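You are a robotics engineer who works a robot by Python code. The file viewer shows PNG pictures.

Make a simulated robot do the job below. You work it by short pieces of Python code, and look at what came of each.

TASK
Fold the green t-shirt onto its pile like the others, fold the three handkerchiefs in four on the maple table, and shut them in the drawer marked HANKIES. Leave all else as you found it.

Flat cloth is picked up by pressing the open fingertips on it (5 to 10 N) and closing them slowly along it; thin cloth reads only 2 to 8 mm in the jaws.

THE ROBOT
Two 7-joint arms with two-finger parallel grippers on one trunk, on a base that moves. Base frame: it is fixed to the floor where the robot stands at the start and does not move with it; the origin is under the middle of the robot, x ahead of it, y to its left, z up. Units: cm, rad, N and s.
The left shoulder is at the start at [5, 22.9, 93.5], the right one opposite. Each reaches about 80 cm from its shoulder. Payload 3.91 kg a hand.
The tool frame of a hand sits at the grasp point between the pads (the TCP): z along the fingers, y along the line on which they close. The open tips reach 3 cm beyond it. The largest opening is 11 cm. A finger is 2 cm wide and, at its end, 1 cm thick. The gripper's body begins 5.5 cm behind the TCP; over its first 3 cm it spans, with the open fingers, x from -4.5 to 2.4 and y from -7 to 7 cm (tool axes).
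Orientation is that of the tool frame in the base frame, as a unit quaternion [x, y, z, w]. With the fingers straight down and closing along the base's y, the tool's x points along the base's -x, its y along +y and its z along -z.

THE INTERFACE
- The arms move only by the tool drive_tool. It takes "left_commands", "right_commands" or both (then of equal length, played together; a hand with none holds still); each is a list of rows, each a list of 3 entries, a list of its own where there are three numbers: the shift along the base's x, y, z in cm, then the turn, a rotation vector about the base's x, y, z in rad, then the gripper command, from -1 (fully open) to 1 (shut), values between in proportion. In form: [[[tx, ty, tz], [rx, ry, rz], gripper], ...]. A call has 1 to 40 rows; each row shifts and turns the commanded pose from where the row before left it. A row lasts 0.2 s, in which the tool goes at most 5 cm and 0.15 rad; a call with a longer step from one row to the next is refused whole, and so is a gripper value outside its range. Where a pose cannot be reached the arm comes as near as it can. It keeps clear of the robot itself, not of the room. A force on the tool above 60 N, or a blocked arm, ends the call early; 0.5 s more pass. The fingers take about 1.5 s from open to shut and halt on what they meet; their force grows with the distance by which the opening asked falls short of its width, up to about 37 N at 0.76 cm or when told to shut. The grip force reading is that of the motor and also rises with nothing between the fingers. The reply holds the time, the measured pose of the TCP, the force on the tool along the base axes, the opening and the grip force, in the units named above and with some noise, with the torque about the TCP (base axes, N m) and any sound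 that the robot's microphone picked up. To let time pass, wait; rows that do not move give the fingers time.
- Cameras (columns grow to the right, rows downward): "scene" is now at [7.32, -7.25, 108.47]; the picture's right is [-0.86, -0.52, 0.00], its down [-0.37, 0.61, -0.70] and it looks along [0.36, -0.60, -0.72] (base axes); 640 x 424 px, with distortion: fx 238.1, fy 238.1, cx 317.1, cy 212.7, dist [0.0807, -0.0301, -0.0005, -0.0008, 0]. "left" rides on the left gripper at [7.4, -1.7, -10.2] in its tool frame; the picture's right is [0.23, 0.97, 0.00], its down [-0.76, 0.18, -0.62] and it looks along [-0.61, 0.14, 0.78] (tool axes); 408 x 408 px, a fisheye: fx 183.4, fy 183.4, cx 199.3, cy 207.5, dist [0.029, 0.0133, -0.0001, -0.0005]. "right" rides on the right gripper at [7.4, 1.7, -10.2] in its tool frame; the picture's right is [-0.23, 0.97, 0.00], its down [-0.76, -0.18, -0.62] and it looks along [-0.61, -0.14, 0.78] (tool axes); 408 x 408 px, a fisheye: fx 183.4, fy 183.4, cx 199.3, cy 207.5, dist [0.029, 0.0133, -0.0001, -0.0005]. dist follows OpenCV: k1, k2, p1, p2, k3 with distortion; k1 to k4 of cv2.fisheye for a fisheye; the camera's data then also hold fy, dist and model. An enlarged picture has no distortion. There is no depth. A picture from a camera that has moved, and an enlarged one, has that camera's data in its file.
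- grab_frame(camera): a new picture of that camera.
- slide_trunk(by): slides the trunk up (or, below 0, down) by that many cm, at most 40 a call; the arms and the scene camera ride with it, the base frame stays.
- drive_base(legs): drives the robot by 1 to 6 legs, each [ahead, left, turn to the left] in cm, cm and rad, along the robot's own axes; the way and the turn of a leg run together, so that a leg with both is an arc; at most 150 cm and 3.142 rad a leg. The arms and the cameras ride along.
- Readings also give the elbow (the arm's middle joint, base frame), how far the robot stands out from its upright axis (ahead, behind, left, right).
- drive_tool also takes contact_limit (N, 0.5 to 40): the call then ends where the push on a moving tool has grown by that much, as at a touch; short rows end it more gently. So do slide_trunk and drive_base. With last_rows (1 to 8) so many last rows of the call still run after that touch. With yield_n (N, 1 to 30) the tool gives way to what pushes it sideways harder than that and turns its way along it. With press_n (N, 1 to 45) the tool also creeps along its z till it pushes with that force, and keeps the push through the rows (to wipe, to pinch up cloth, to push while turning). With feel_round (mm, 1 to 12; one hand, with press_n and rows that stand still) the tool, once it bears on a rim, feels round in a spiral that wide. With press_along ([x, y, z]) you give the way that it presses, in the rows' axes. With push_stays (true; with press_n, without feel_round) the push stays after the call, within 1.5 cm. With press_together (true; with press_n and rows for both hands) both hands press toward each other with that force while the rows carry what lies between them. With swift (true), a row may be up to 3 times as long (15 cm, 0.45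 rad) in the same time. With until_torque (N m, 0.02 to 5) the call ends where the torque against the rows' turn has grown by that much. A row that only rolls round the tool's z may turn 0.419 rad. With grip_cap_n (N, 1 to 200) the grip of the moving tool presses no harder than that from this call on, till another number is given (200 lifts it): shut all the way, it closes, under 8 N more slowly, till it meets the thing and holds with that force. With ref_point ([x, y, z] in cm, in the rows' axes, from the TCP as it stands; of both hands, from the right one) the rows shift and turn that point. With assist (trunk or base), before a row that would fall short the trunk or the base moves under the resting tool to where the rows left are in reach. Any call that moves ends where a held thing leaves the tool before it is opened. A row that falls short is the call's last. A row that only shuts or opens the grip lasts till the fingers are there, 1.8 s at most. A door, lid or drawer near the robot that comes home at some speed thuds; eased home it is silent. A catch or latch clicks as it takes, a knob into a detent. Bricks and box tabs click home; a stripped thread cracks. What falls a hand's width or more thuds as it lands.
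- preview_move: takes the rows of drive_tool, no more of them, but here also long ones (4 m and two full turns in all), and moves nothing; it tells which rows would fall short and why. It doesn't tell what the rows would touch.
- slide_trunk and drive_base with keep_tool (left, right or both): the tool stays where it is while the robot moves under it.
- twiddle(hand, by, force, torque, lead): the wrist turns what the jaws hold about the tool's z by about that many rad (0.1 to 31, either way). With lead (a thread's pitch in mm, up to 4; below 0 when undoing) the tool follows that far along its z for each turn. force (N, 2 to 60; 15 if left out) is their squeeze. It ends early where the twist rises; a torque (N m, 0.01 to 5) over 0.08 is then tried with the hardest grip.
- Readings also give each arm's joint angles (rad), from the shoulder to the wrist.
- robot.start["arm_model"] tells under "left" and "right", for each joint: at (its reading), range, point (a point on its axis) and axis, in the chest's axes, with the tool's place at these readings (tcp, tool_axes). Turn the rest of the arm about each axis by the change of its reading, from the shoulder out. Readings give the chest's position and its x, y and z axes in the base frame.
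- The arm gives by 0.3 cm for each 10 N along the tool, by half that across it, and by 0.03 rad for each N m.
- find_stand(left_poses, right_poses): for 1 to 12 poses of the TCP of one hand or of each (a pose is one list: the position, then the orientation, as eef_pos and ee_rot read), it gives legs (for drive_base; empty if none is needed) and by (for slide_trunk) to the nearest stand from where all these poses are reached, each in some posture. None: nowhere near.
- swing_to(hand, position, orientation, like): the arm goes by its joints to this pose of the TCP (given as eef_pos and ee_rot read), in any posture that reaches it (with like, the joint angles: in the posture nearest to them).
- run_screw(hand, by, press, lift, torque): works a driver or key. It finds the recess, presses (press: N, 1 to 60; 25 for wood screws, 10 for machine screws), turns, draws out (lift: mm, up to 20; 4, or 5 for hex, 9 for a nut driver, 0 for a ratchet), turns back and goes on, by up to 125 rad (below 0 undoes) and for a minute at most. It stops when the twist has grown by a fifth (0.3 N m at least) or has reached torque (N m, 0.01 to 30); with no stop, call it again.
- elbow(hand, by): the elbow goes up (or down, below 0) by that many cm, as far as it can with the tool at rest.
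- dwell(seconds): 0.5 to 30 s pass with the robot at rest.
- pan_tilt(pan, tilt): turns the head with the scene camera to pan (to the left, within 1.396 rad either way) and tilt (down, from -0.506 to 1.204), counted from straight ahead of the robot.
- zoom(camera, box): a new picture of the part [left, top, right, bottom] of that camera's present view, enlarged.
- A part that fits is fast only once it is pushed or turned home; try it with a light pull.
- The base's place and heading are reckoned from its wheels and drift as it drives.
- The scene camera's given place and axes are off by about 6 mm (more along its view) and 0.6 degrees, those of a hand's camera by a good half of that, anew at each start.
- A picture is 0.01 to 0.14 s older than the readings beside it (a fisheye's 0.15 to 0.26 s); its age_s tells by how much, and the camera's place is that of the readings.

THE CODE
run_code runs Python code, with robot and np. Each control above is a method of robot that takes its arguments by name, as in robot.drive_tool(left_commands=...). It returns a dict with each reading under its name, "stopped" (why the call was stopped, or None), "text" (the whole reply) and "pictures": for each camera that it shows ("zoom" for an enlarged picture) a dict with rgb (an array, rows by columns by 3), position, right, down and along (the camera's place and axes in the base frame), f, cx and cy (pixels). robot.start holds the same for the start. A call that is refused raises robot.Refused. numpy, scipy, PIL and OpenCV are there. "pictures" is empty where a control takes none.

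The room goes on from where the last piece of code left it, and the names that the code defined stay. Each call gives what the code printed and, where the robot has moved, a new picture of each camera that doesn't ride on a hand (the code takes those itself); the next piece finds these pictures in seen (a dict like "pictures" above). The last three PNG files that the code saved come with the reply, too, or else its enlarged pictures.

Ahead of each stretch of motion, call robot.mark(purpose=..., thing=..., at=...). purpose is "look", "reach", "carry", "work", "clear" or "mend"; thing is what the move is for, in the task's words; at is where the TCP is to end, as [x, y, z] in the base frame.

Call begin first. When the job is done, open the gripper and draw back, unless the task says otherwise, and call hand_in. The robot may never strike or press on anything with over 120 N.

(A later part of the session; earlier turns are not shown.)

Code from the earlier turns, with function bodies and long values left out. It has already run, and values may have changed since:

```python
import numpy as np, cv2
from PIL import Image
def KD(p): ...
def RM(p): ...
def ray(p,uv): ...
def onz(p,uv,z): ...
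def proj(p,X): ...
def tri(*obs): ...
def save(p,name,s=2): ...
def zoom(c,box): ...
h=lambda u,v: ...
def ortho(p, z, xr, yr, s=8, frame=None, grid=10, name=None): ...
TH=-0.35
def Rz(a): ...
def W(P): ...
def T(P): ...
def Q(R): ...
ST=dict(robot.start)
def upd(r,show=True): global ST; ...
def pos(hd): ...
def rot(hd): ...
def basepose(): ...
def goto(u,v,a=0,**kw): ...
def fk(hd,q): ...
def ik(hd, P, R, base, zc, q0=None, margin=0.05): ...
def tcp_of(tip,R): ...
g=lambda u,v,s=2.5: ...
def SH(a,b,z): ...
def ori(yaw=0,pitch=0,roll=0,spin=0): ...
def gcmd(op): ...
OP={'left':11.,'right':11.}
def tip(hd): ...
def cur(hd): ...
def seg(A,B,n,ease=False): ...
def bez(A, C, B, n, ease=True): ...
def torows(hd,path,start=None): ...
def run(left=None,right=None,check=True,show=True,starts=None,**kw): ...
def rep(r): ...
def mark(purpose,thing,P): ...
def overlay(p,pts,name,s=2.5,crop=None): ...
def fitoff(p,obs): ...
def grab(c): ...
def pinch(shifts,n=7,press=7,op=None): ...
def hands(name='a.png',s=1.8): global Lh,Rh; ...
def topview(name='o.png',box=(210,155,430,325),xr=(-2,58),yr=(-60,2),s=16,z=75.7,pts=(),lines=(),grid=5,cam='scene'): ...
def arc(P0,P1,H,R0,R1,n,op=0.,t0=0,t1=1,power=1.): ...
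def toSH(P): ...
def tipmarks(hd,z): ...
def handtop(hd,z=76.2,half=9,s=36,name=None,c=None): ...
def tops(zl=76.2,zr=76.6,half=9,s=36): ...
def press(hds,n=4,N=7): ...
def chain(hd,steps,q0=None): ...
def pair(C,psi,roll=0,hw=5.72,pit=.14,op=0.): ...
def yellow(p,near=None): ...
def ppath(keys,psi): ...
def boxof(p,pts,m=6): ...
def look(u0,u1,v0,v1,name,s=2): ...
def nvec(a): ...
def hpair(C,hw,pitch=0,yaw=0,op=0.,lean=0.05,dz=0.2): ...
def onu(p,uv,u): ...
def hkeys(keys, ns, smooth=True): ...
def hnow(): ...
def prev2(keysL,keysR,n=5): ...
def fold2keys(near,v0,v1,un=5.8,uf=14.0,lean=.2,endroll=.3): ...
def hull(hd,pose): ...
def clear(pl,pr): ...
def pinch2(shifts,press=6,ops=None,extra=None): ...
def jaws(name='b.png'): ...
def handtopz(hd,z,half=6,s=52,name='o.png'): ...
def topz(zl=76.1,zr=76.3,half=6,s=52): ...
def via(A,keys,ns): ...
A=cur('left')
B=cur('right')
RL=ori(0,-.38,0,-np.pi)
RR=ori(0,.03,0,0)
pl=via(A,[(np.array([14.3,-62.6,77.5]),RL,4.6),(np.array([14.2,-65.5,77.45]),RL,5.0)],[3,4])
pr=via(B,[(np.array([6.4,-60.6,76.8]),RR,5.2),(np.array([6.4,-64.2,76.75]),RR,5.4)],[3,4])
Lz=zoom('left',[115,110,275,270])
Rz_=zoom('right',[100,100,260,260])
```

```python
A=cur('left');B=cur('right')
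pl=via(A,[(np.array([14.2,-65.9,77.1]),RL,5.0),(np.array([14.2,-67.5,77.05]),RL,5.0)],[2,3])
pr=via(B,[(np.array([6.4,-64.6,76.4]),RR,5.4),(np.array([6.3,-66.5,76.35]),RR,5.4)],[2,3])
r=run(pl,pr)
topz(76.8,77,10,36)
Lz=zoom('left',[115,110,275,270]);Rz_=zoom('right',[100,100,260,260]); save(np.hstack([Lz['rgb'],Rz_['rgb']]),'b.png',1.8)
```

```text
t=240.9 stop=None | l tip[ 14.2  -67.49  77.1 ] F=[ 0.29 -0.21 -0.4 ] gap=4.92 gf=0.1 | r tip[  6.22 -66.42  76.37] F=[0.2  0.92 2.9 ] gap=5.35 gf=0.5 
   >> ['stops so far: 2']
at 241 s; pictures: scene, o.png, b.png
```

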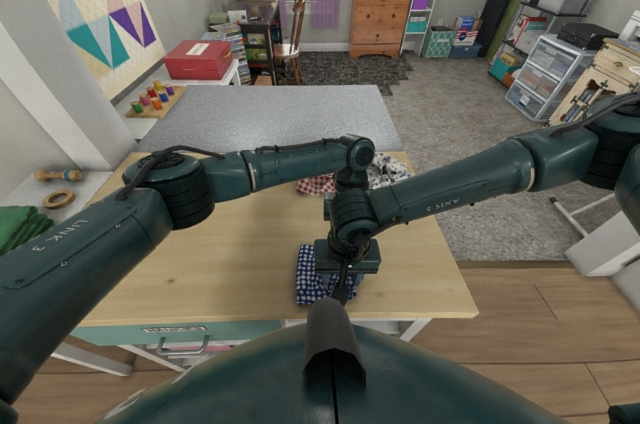

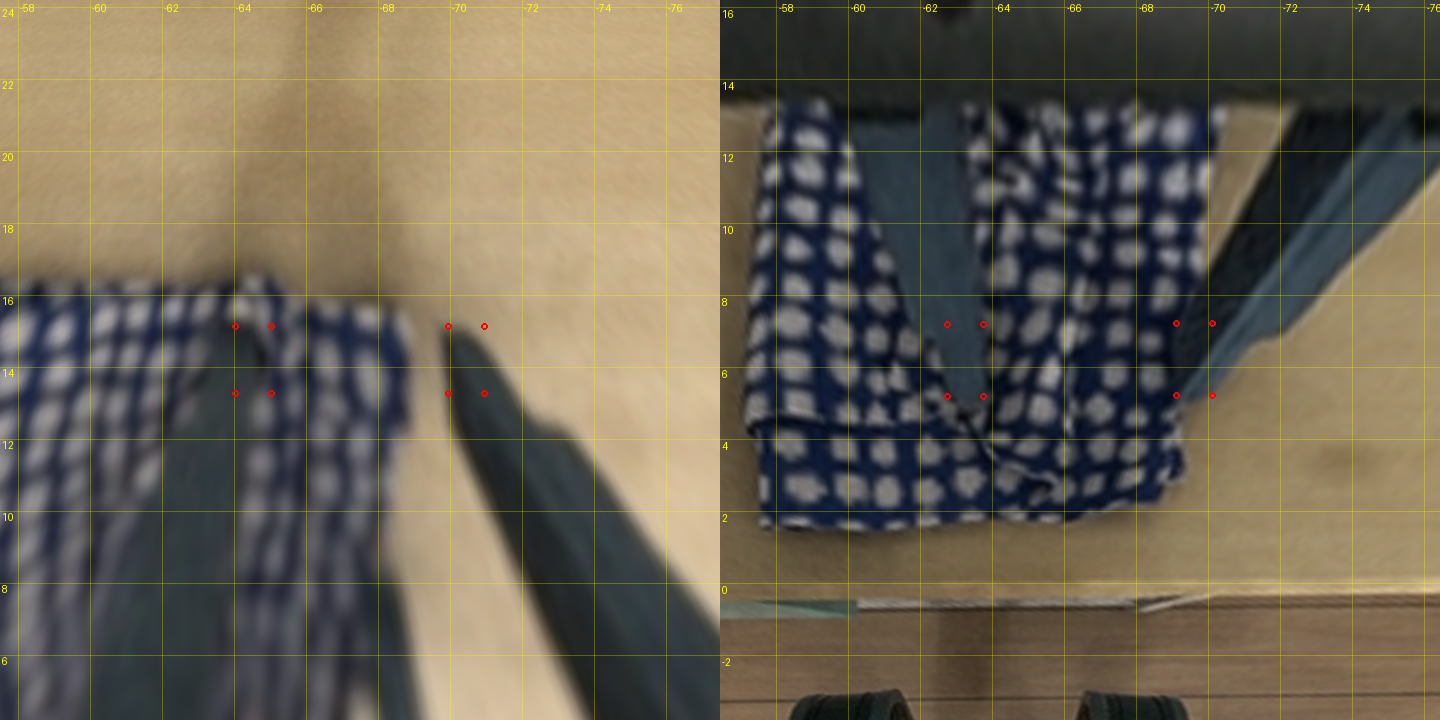

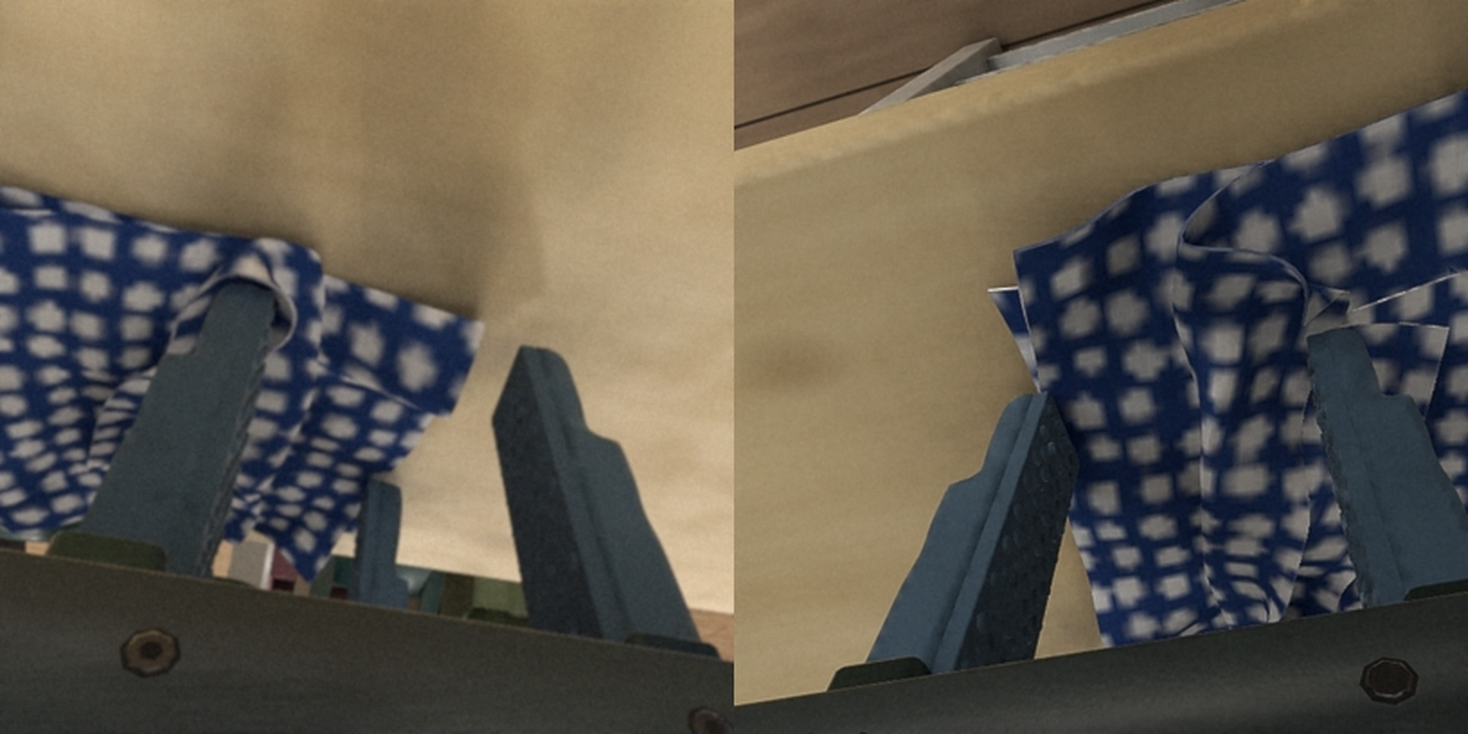

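```python
mark('mend','blue handkerchief',[6.4,-60.6,81])
A=cur('left');B=cur('right')
pl=via(A,[(np.array([14.2,-67.3,79.6]),RL,4.8),(np.array([14.2,-62.0,79.2]),RL,1.4)],[2,5])
pr=via(B,[(np.array([6.4,-66.2,79.0]),RR,5.2),(np.array([6.4,-60.6,78.4]),RR,1.4)],[2,5])
r=run(pl,pr)
topz(76.8,76.8,10,36)
Lz=zoom('left',[115,110,275,270]);Rz_=zoom('right',[100,100,260,260]); save(np.hstack([Lz['rgb'],Rz_['rgb']]),'b.png',1.8)
```

```text
t=242.8 stop=None | l tip[ 14.16 -62.1   79.14] F=[ 0.2  -0.25 -0.3 ] gap=1.39 gf=0.0 | r tip[  6.38 -60.65  78.39] F=[0.19 0.07 0.  ] gap=1.39 gf=0.0 
   >> ['stops so far: 2']
at 243 s; pictures: scene, o.png, b.png
```

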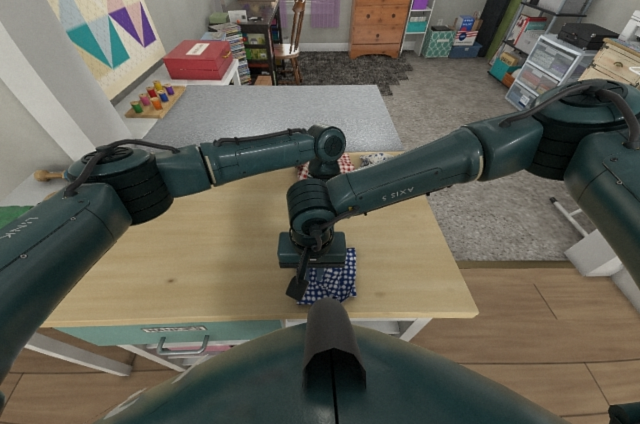

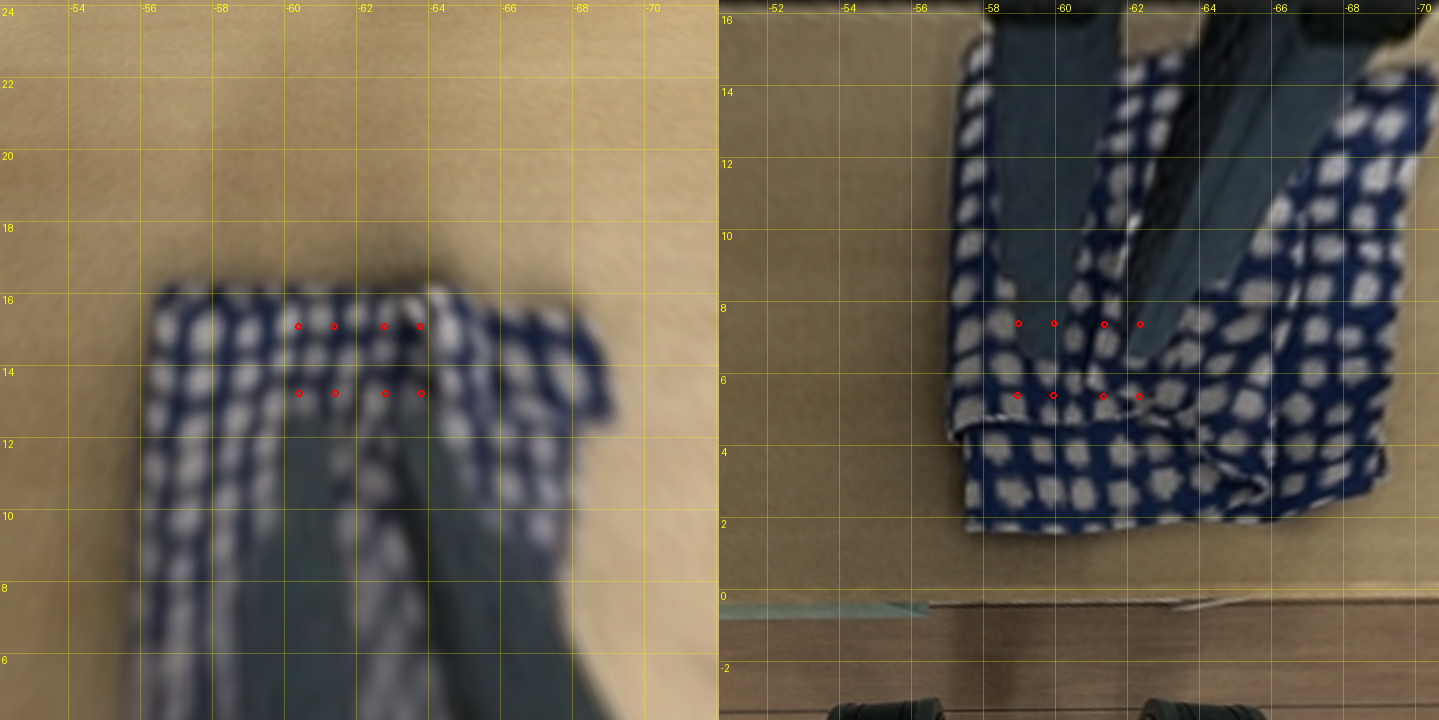

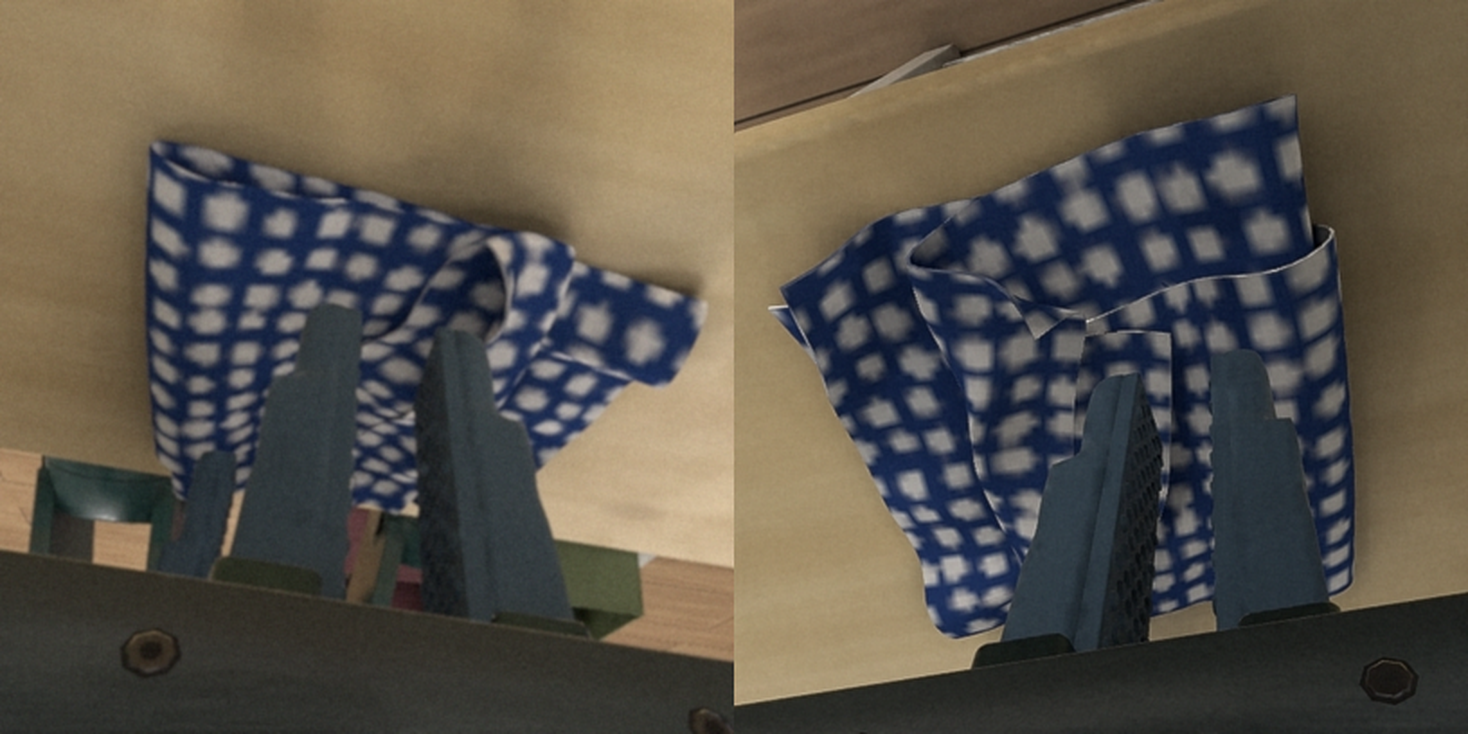

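```python
A=cur('left');B=cur('right')
RL2=ori(0,-.38,-.04,-np.pi); RR2=ori(0,.03,-.04,0)
pl=seg(A,(np.array([13.6,-62.0,77.1]),RL2,1.4),2); pr=seg(B,(np.array([6.4,-60.5,76.55]),RR2,1.4),2)
print(clear(pl,pr))
run(pl,pr)
press(['left','right'],3,5)
def spread(hds,op1,n,N,sgn=-1,droll=0.):
    a={}
    for hd in hds:
        o=OP[hd]; rows=[]
        for i in range(n):
            rows.append([(Rz(TH)@np.array([0,sgn*(op1-o)/2/n,0])).tolist(),(Rz(TH)@np.array([droll/n,0,0])).tolist(),gcmd(o+(op1-o)*(i+1)/n)])
        a[hd+'_commands']=rows; OP[hd]=op1
    return upd(robot.drive_tool(**a,press_n=N,press_along=[0,0,-1]))
spread(['left','right'],5.0,6,5,droll=0.)
print(ST['left_wrist_torque'],ST['right_wrist_torque'])
topz(76.8,76.6,10,36)
Lz=zoom('left',[115,110,275,270]);Rz_=zoom('right',[100,100,260,260]); save(np.hstack([Lz['rgb'],Rz_['rgb']]),'b.png',1.8)
```

```text
[2.7, 2.4]
t=243.7 stop=None | l tip[ 13.62 -61.93  77.07] F=[ 0.35 -0.09 -0.2 ] gap=1.39 gf=0.1 | r tip[  6.43 -60.55  76.53] F=[-0.22  0.03 -0.1 ] gap=1.39 gf=0.1 
   >> ['stops so far: 2']
t=244.6 stop=None | l tip[ 13.6  -61.94  76.51] F=[0.38 0.14 1.5 ] gap=1.39 gf=0.1 | r tip[  6.44 -60.48  76.28] F=[ 0.08 -1.67  5.4 ] gap=1.35 gf=0.0 
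   >> ['stops so far: 2']
t=246.5 stop=None | l tip[ 13.64 -63.69  76.54] F=[0.19 1.24 4.5 ] gap=5.02 gf=0.7 | r tip[  6.44 -62.19  76.37] F=[0.12 1.43 5.1 ] gap=4.79 gf=1.1 
   >> ['stops so far: 2']
[0.2, 0.0, 0.02] [0.17, 0.0, -0.05]
at 247 s; pictures: scene, o.png, b.png
```

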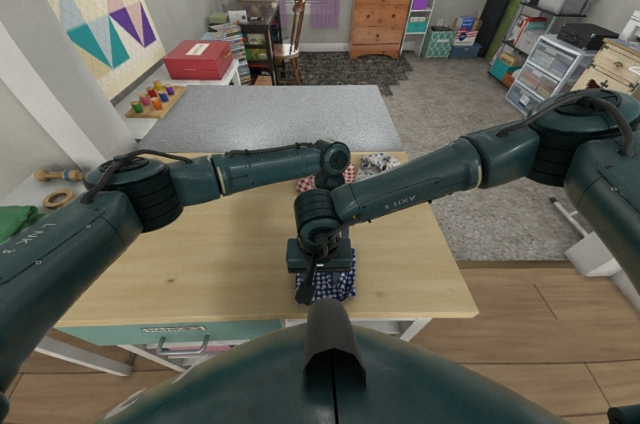

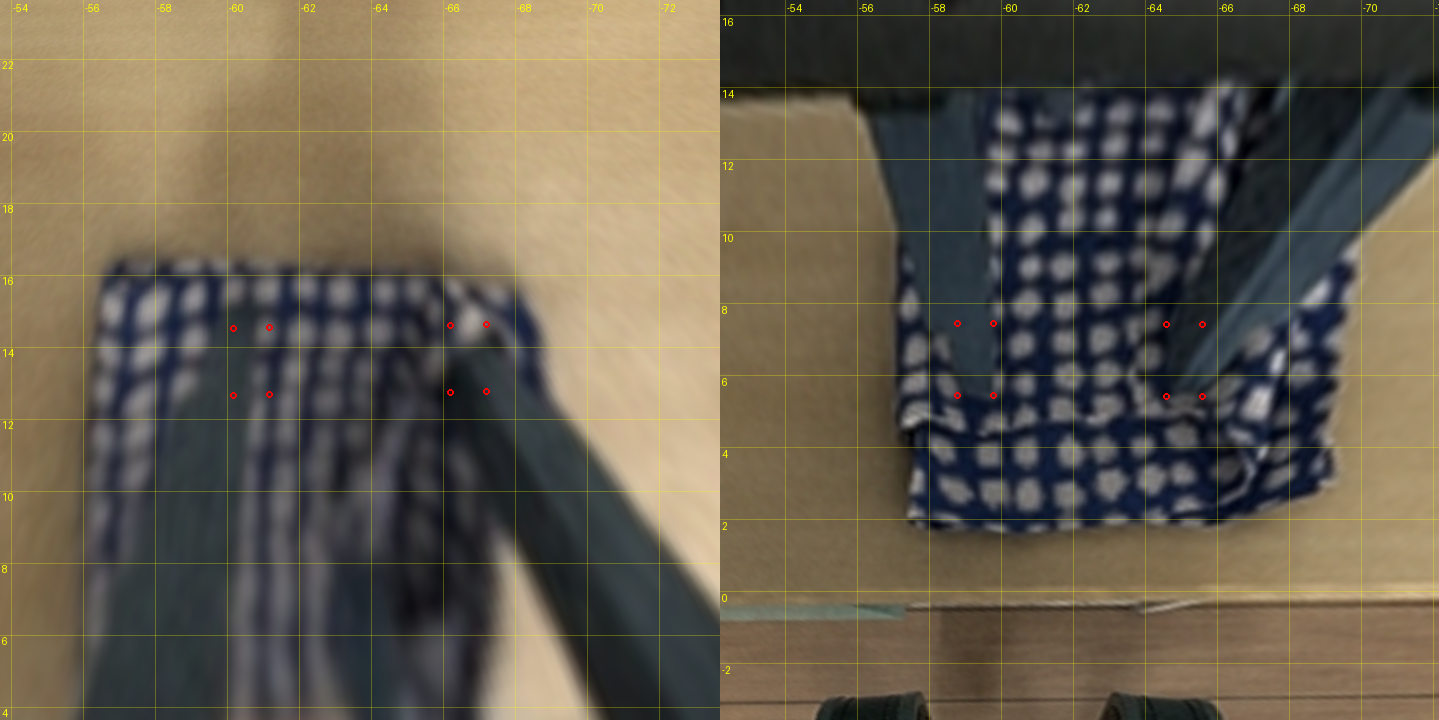

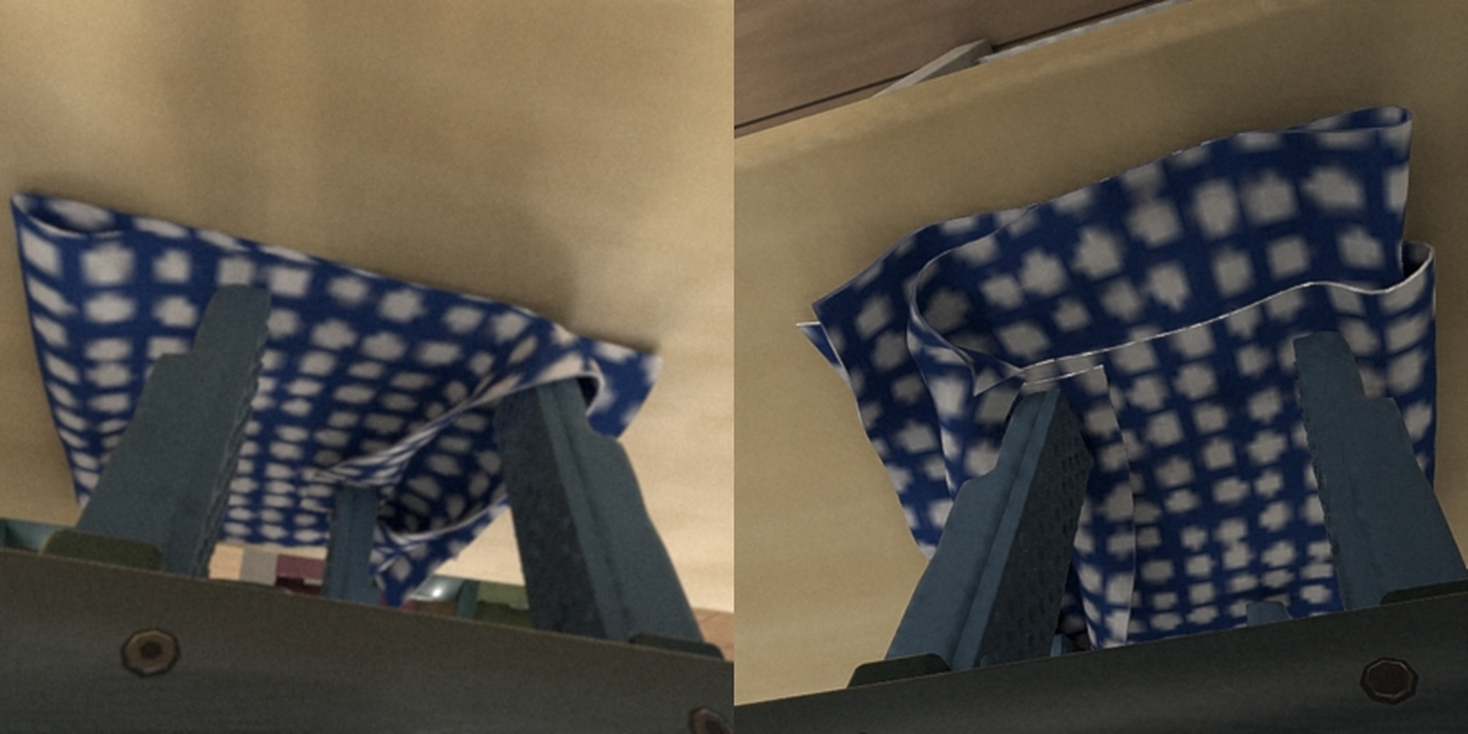

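```python
spread(['left','right'],9.8,8,5,droll=0.028)
print(ST['left_wrist_torque'],ST['right_wrist_torque'])
topz(76.6,76.6,10,36)
Lz=zoom('left',[100,100,290,290]);Rz_=zoom('right',[90,90,280,280]); save(np.hstack([Lz['rgb'],Rz_['rgb']]),'b.png',1.8)
```

```text
t=248.6 stop=None | l tip[ 13.69 -66.    76.45] F=[0.03 1.08 4.1 ] gap=9.83 gf=0.6 | r tip[  6.49 -64.43  76.28] F=[-0.    1.17  4.2 ] gap=9.77 gf=0.1 
   >> ['stops so far: 2']
[0.25, -0.05, 0.02] [0.22, -0.02, -0.02]
at 249 s; pictures: scene, o.png, b.png
```

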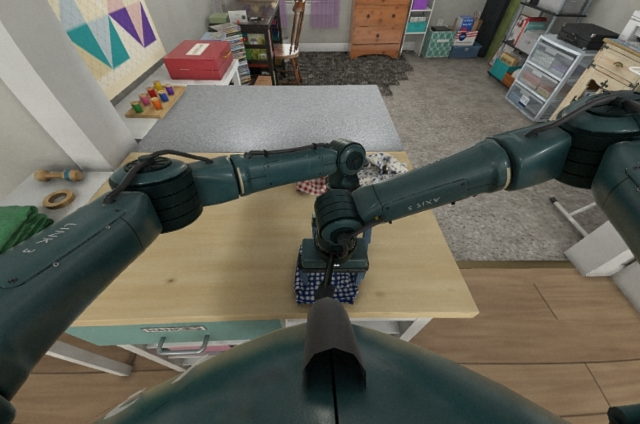

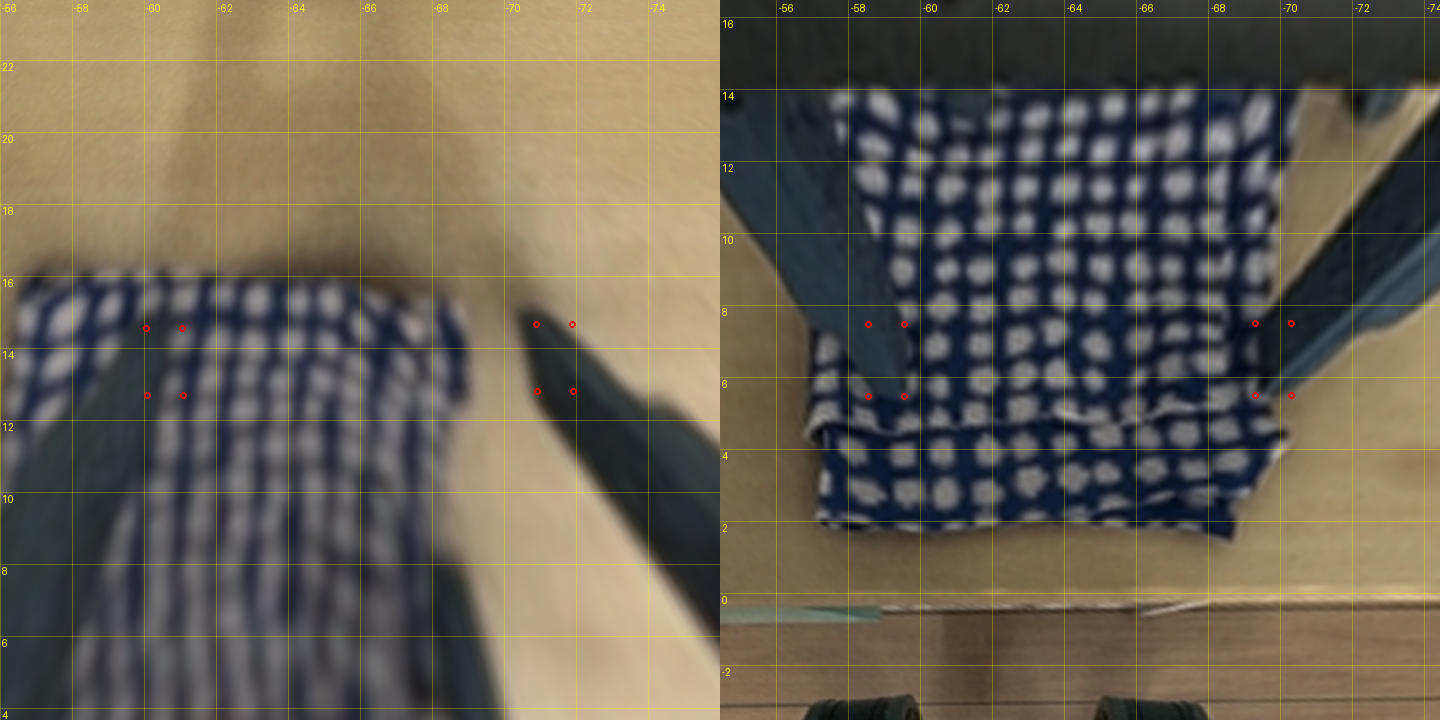

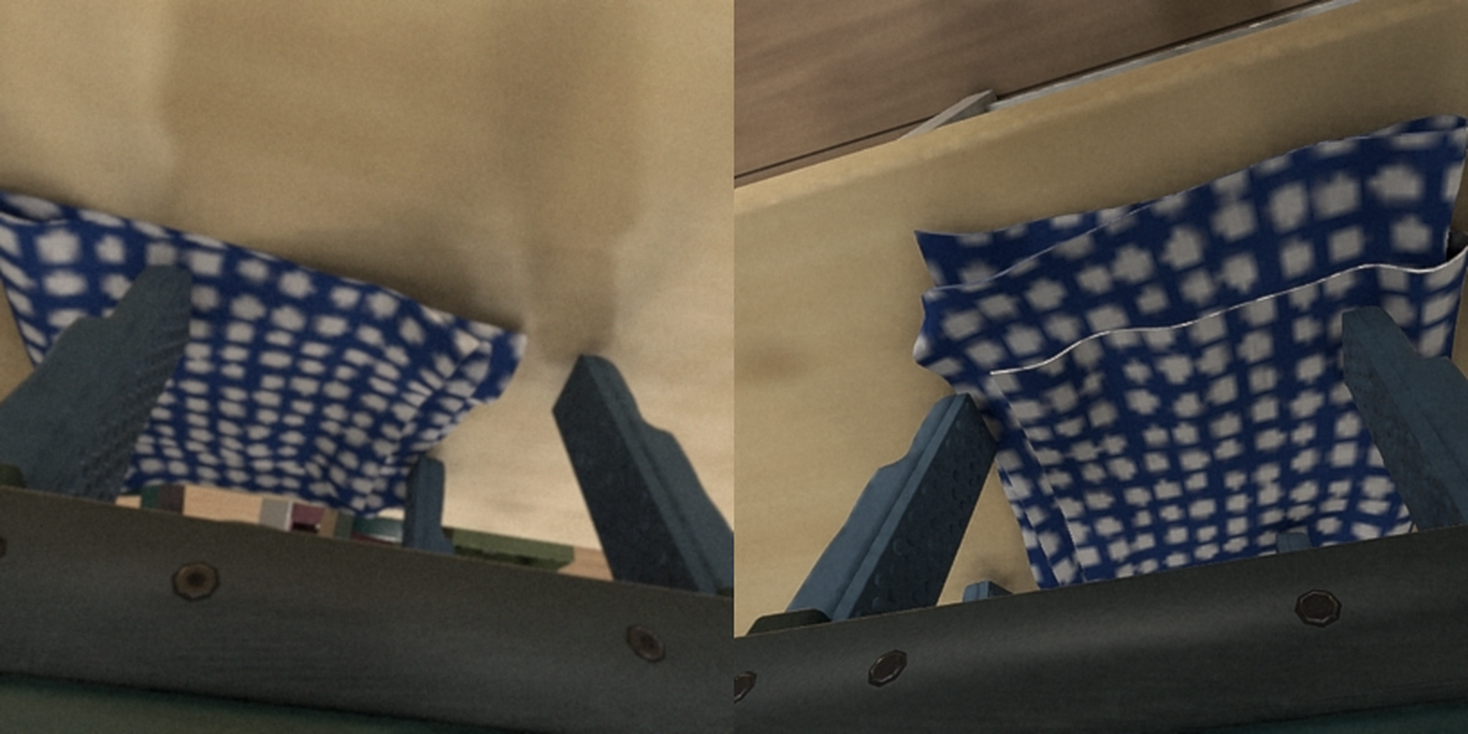

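```python
A=cur('left');B=cur('right')
mark('clear','blue handkerchief',[8,-66,86])
kl=[(np.array([14.5,-65,81]),ori(0,-.36,0,-np.pi),8.),(np.array([22,-56,88]),ori(0,-.15,-.05,-np.pi*.8),5.),(np.array([27,-50,86]),ori(0,.05,-.12,-np.pi/2),3.3)]
kr=[(np.array([6.2,-65,81]),ori(0,.03,0,0),8.),(np.array([11,-72,88]),ori(0,.03,.05,-np.pi*.2),5.),(np.array([26,-73,86]),ori(0,.05,.12,-np.pi/2),3.3)]
pl=via(A,kl,[2,6,7]); pr=via(B,kr,[2,6,7])
print(clear(pl,pr))
r=run(pl,pr)
look(-2,20,-75,-52,'a.png',1.5); look(28,56,-95,-48,'c.png',2)
```

```text
[2.7, 3.0, 2.9, 3.4, 3.7, 4.5, 6.2, 8.2, 9.1, 9.1, 9.9, 9.4, 9.5, 10.4, 11.9]
t=252.2 stop=None | l tip[ 27.04 -50.01  85.76] F=[ 0.29 -0.21 -0.3 ] gap=3.23 gf=0.0 | r tip[ 25.89 -73.14  85.76] F=[0.49 0.71 0.1 ] gap=3.23 gf=0.0 
   >> ['stops so far: 2']
at 252 s; pictures: scene, a.png, c.png
```

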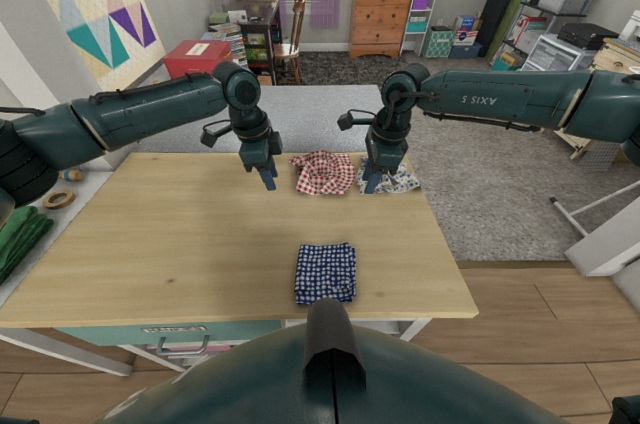

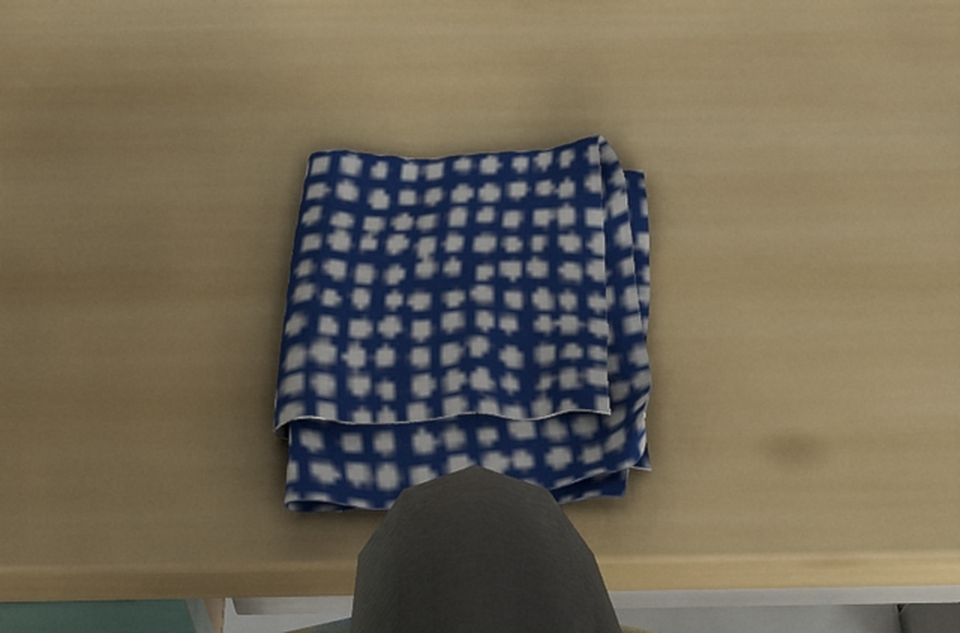

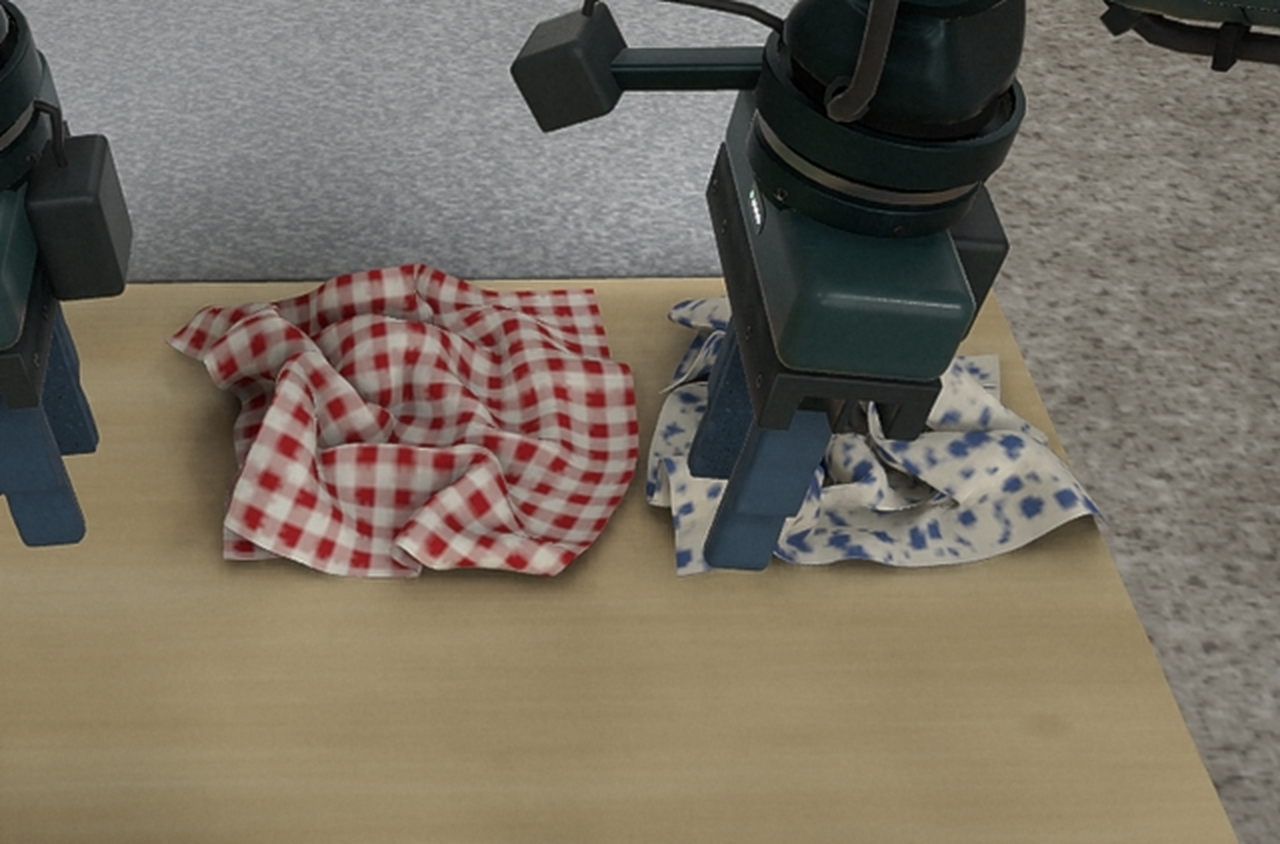

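```python
hands('a.png')
Z=topview('o.png',box=(280,140,370,205),xr=(28,56),yr=(-76,-48),s=32,z=76.3,grid=2)
pL,pR=grab('left'),grab('right')
Lz=zoom('left',boxof(pL,[[u,v,76.5] for u in(30,44) for v in(-52,-64)],2)); Rz_=zoom('right',boxof(pR,[[u,v,76.5] for u in(30,44) for v in(-54,-72)],2))
a=Image.fromarray(Lz['rgb']);b=Image.fromarray(Rz_['rgb']);print(a.size,b.size)
I=Image.new('RGB',(a.width+b.width,max(a.height,b.height)));I.paste(a,(0,0));I.paste(b,(a.width,0));I.resize((I.width*2,I.height*2),Image.LANCZOS).save('b.png')
```

```text
(408, 408) (408, 408)
at 252 s; pictures: a.png, o.png, b.png
```

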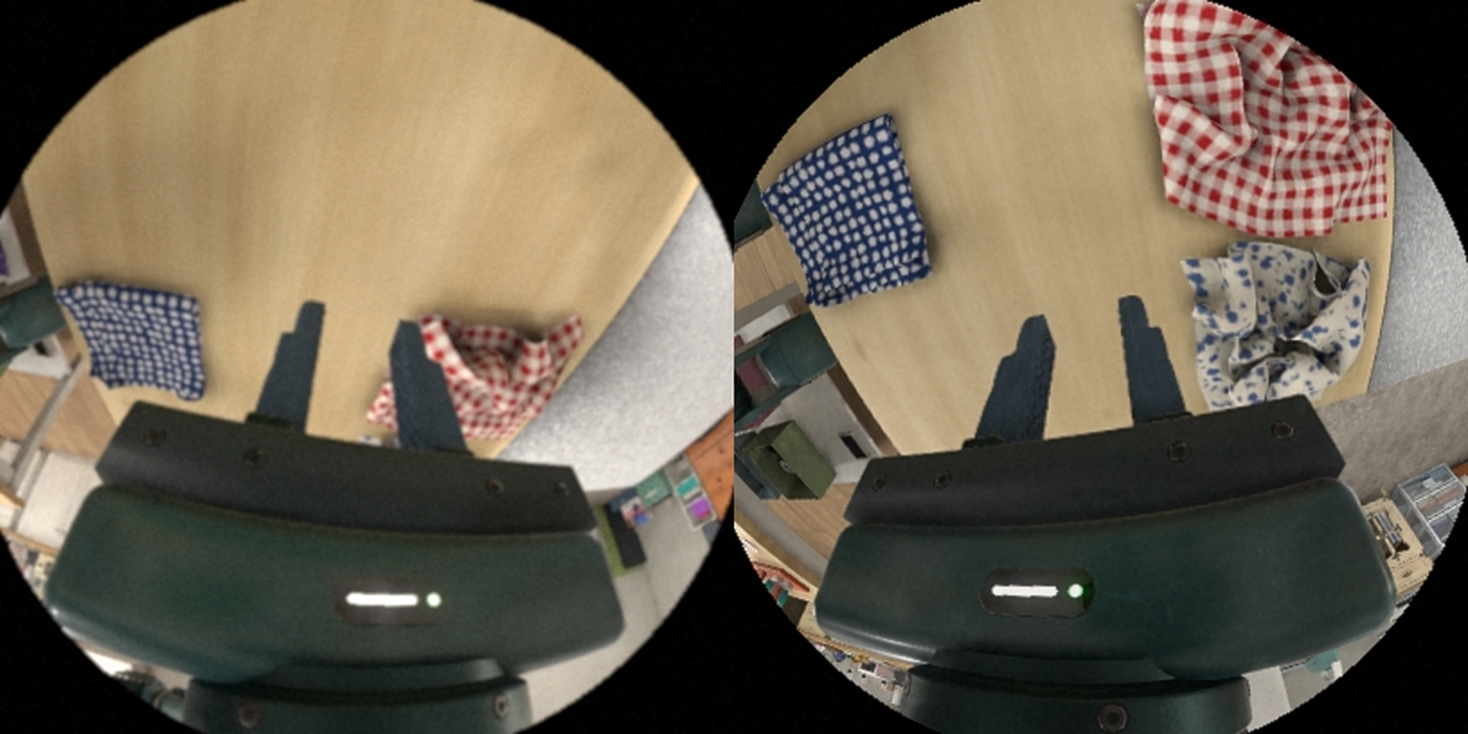

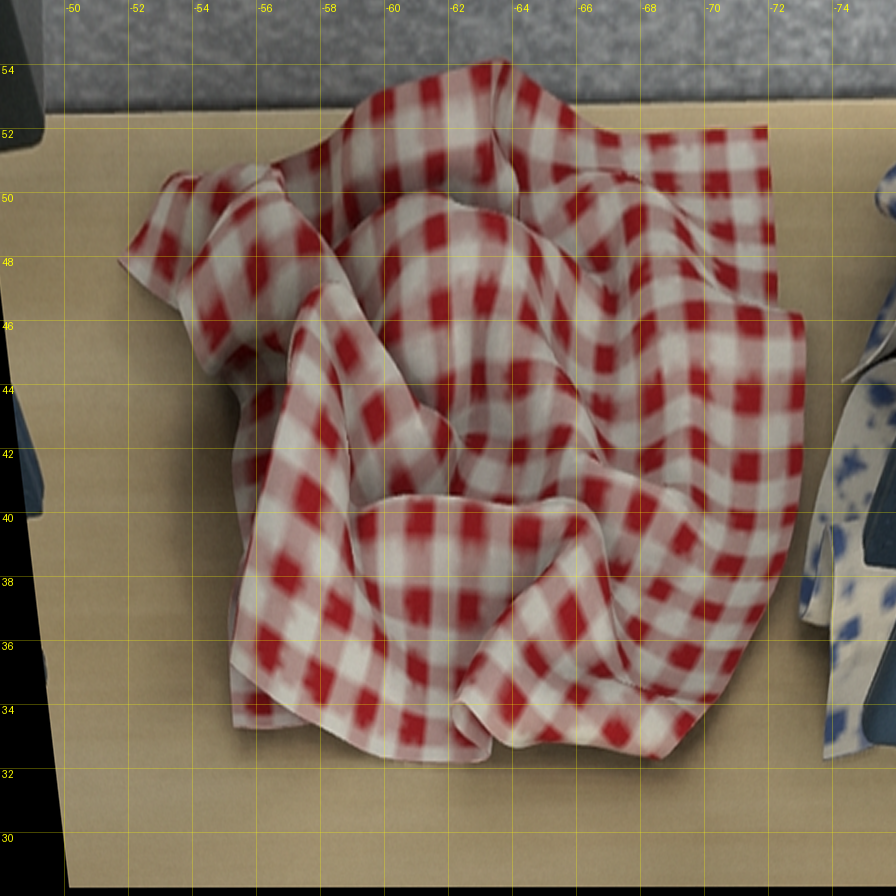

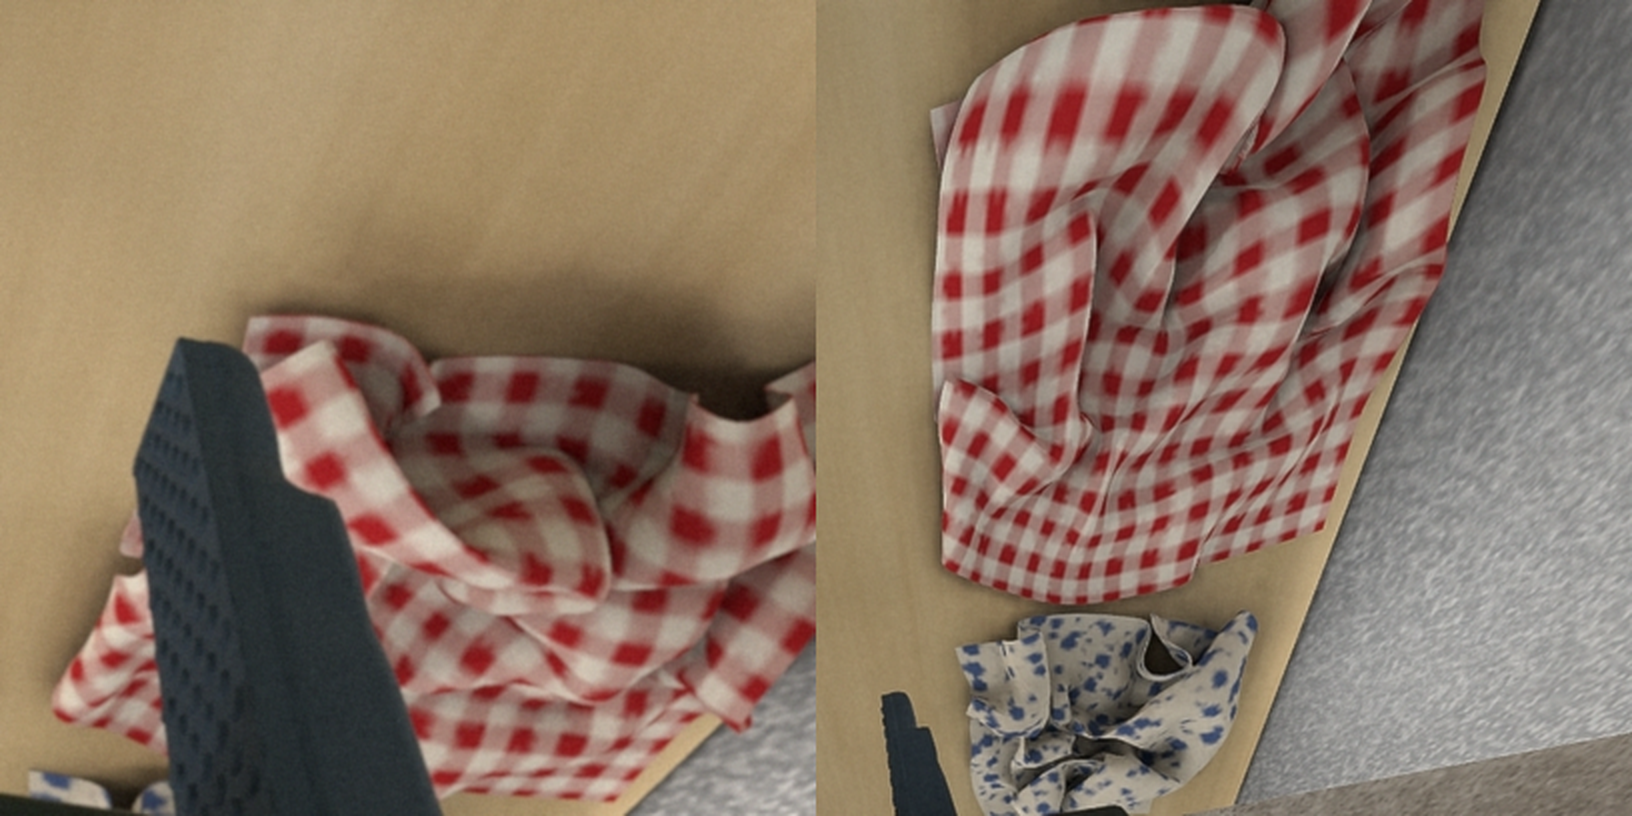

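```python
pS=grab('scene')
Z=zoom('scene',boxof(pS,[[u,v,z] for u in(31,38) for v in(-54,-72) for z in(76,78)],1)); save(Z,'a.png',2)
Rz_=zoom('right',boxof(pR,[[u,v,76.5] for u in(30,39) for v in(-61,-73)],2)); save(Rz_,'b.png',2)
Lz=zoom('left',boxof(pL,[[u,v,76.5] for u in(30,38) for v in(-62,-73)],2)); save(Lz,'c.png',2)
```

```text
at 252 s; pictures: a.png, b.png, c.png
```

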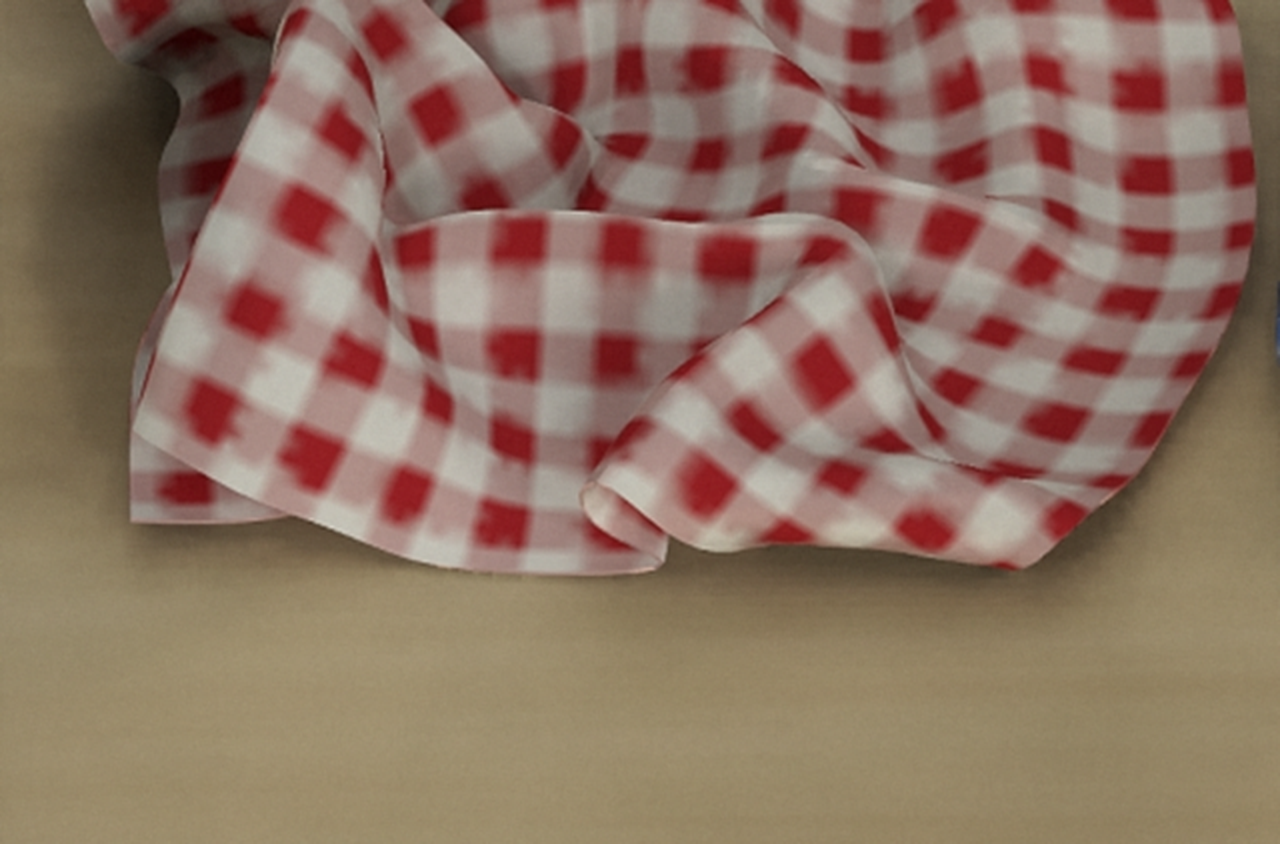

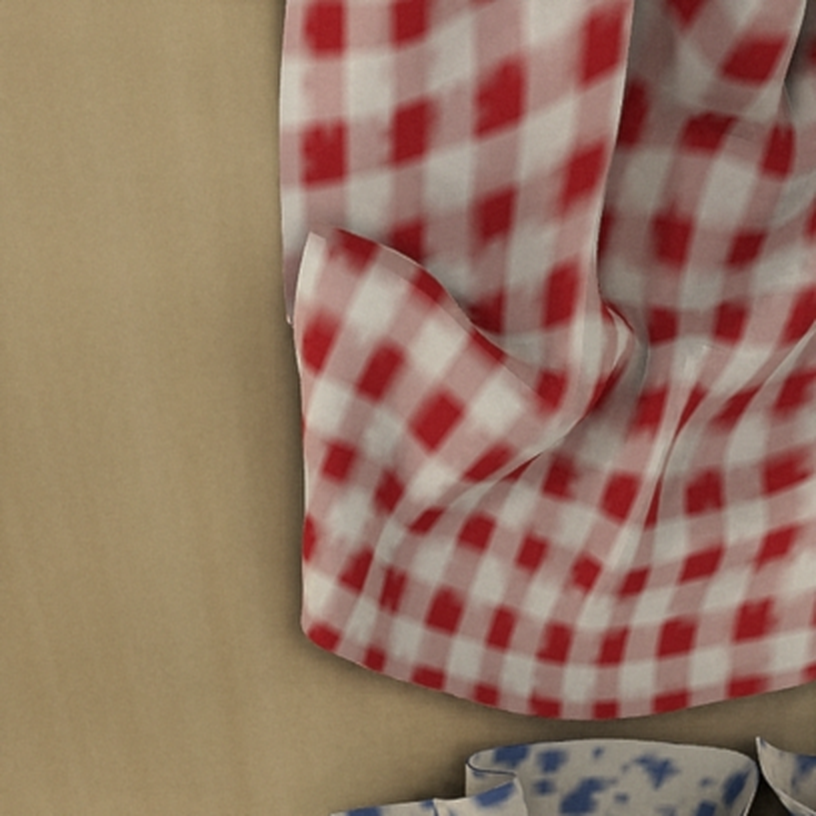

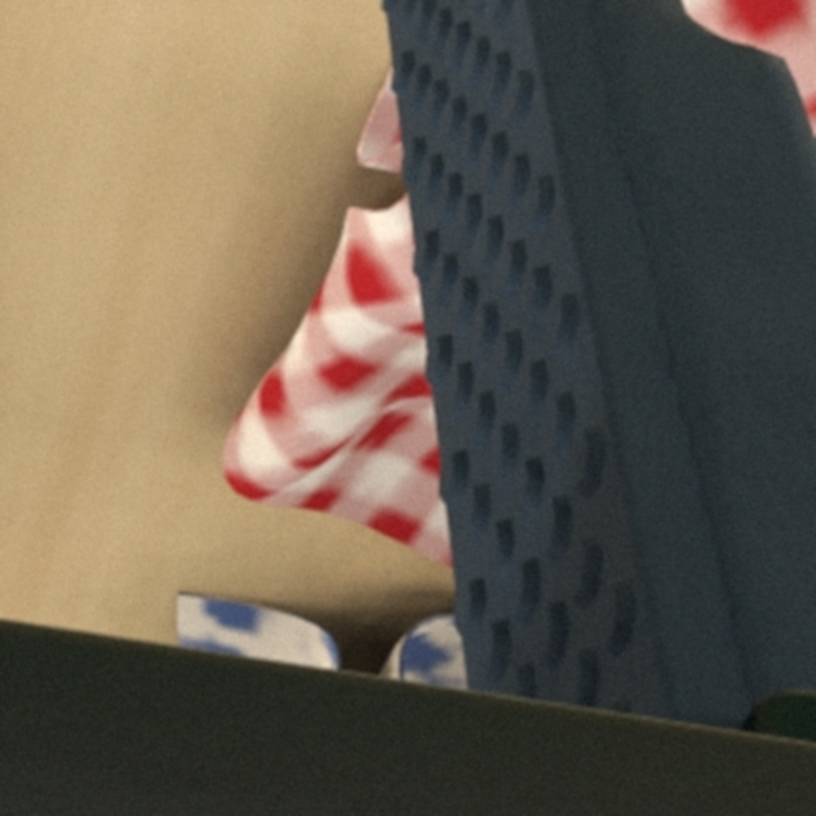

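```python
print(tri((Z,h(1022,568)),(Rz_,h(305,635)),(Lz,h(235,485))))
print(tri((Z,h(1022,568)),(Rz_,h(305,635))))
print(tri((Z,h(585,487)),(Rz_,h(310,233))))
print(onz(Z,h(130,521),76.1))
```

```text
(array([ 51.29, -93.26,  76.67]), [0.36, 0.29, 0.54])
(array([ 51.11, -93.16,  76.43]), [0.17, 0.17])
(array([ 53.87, -87.04,  77.63]), [0.03, 0.03])
[[ 57.02 -80.9   76.1 ]]
at 252 s; pictures: none, as the robot has not moved
```

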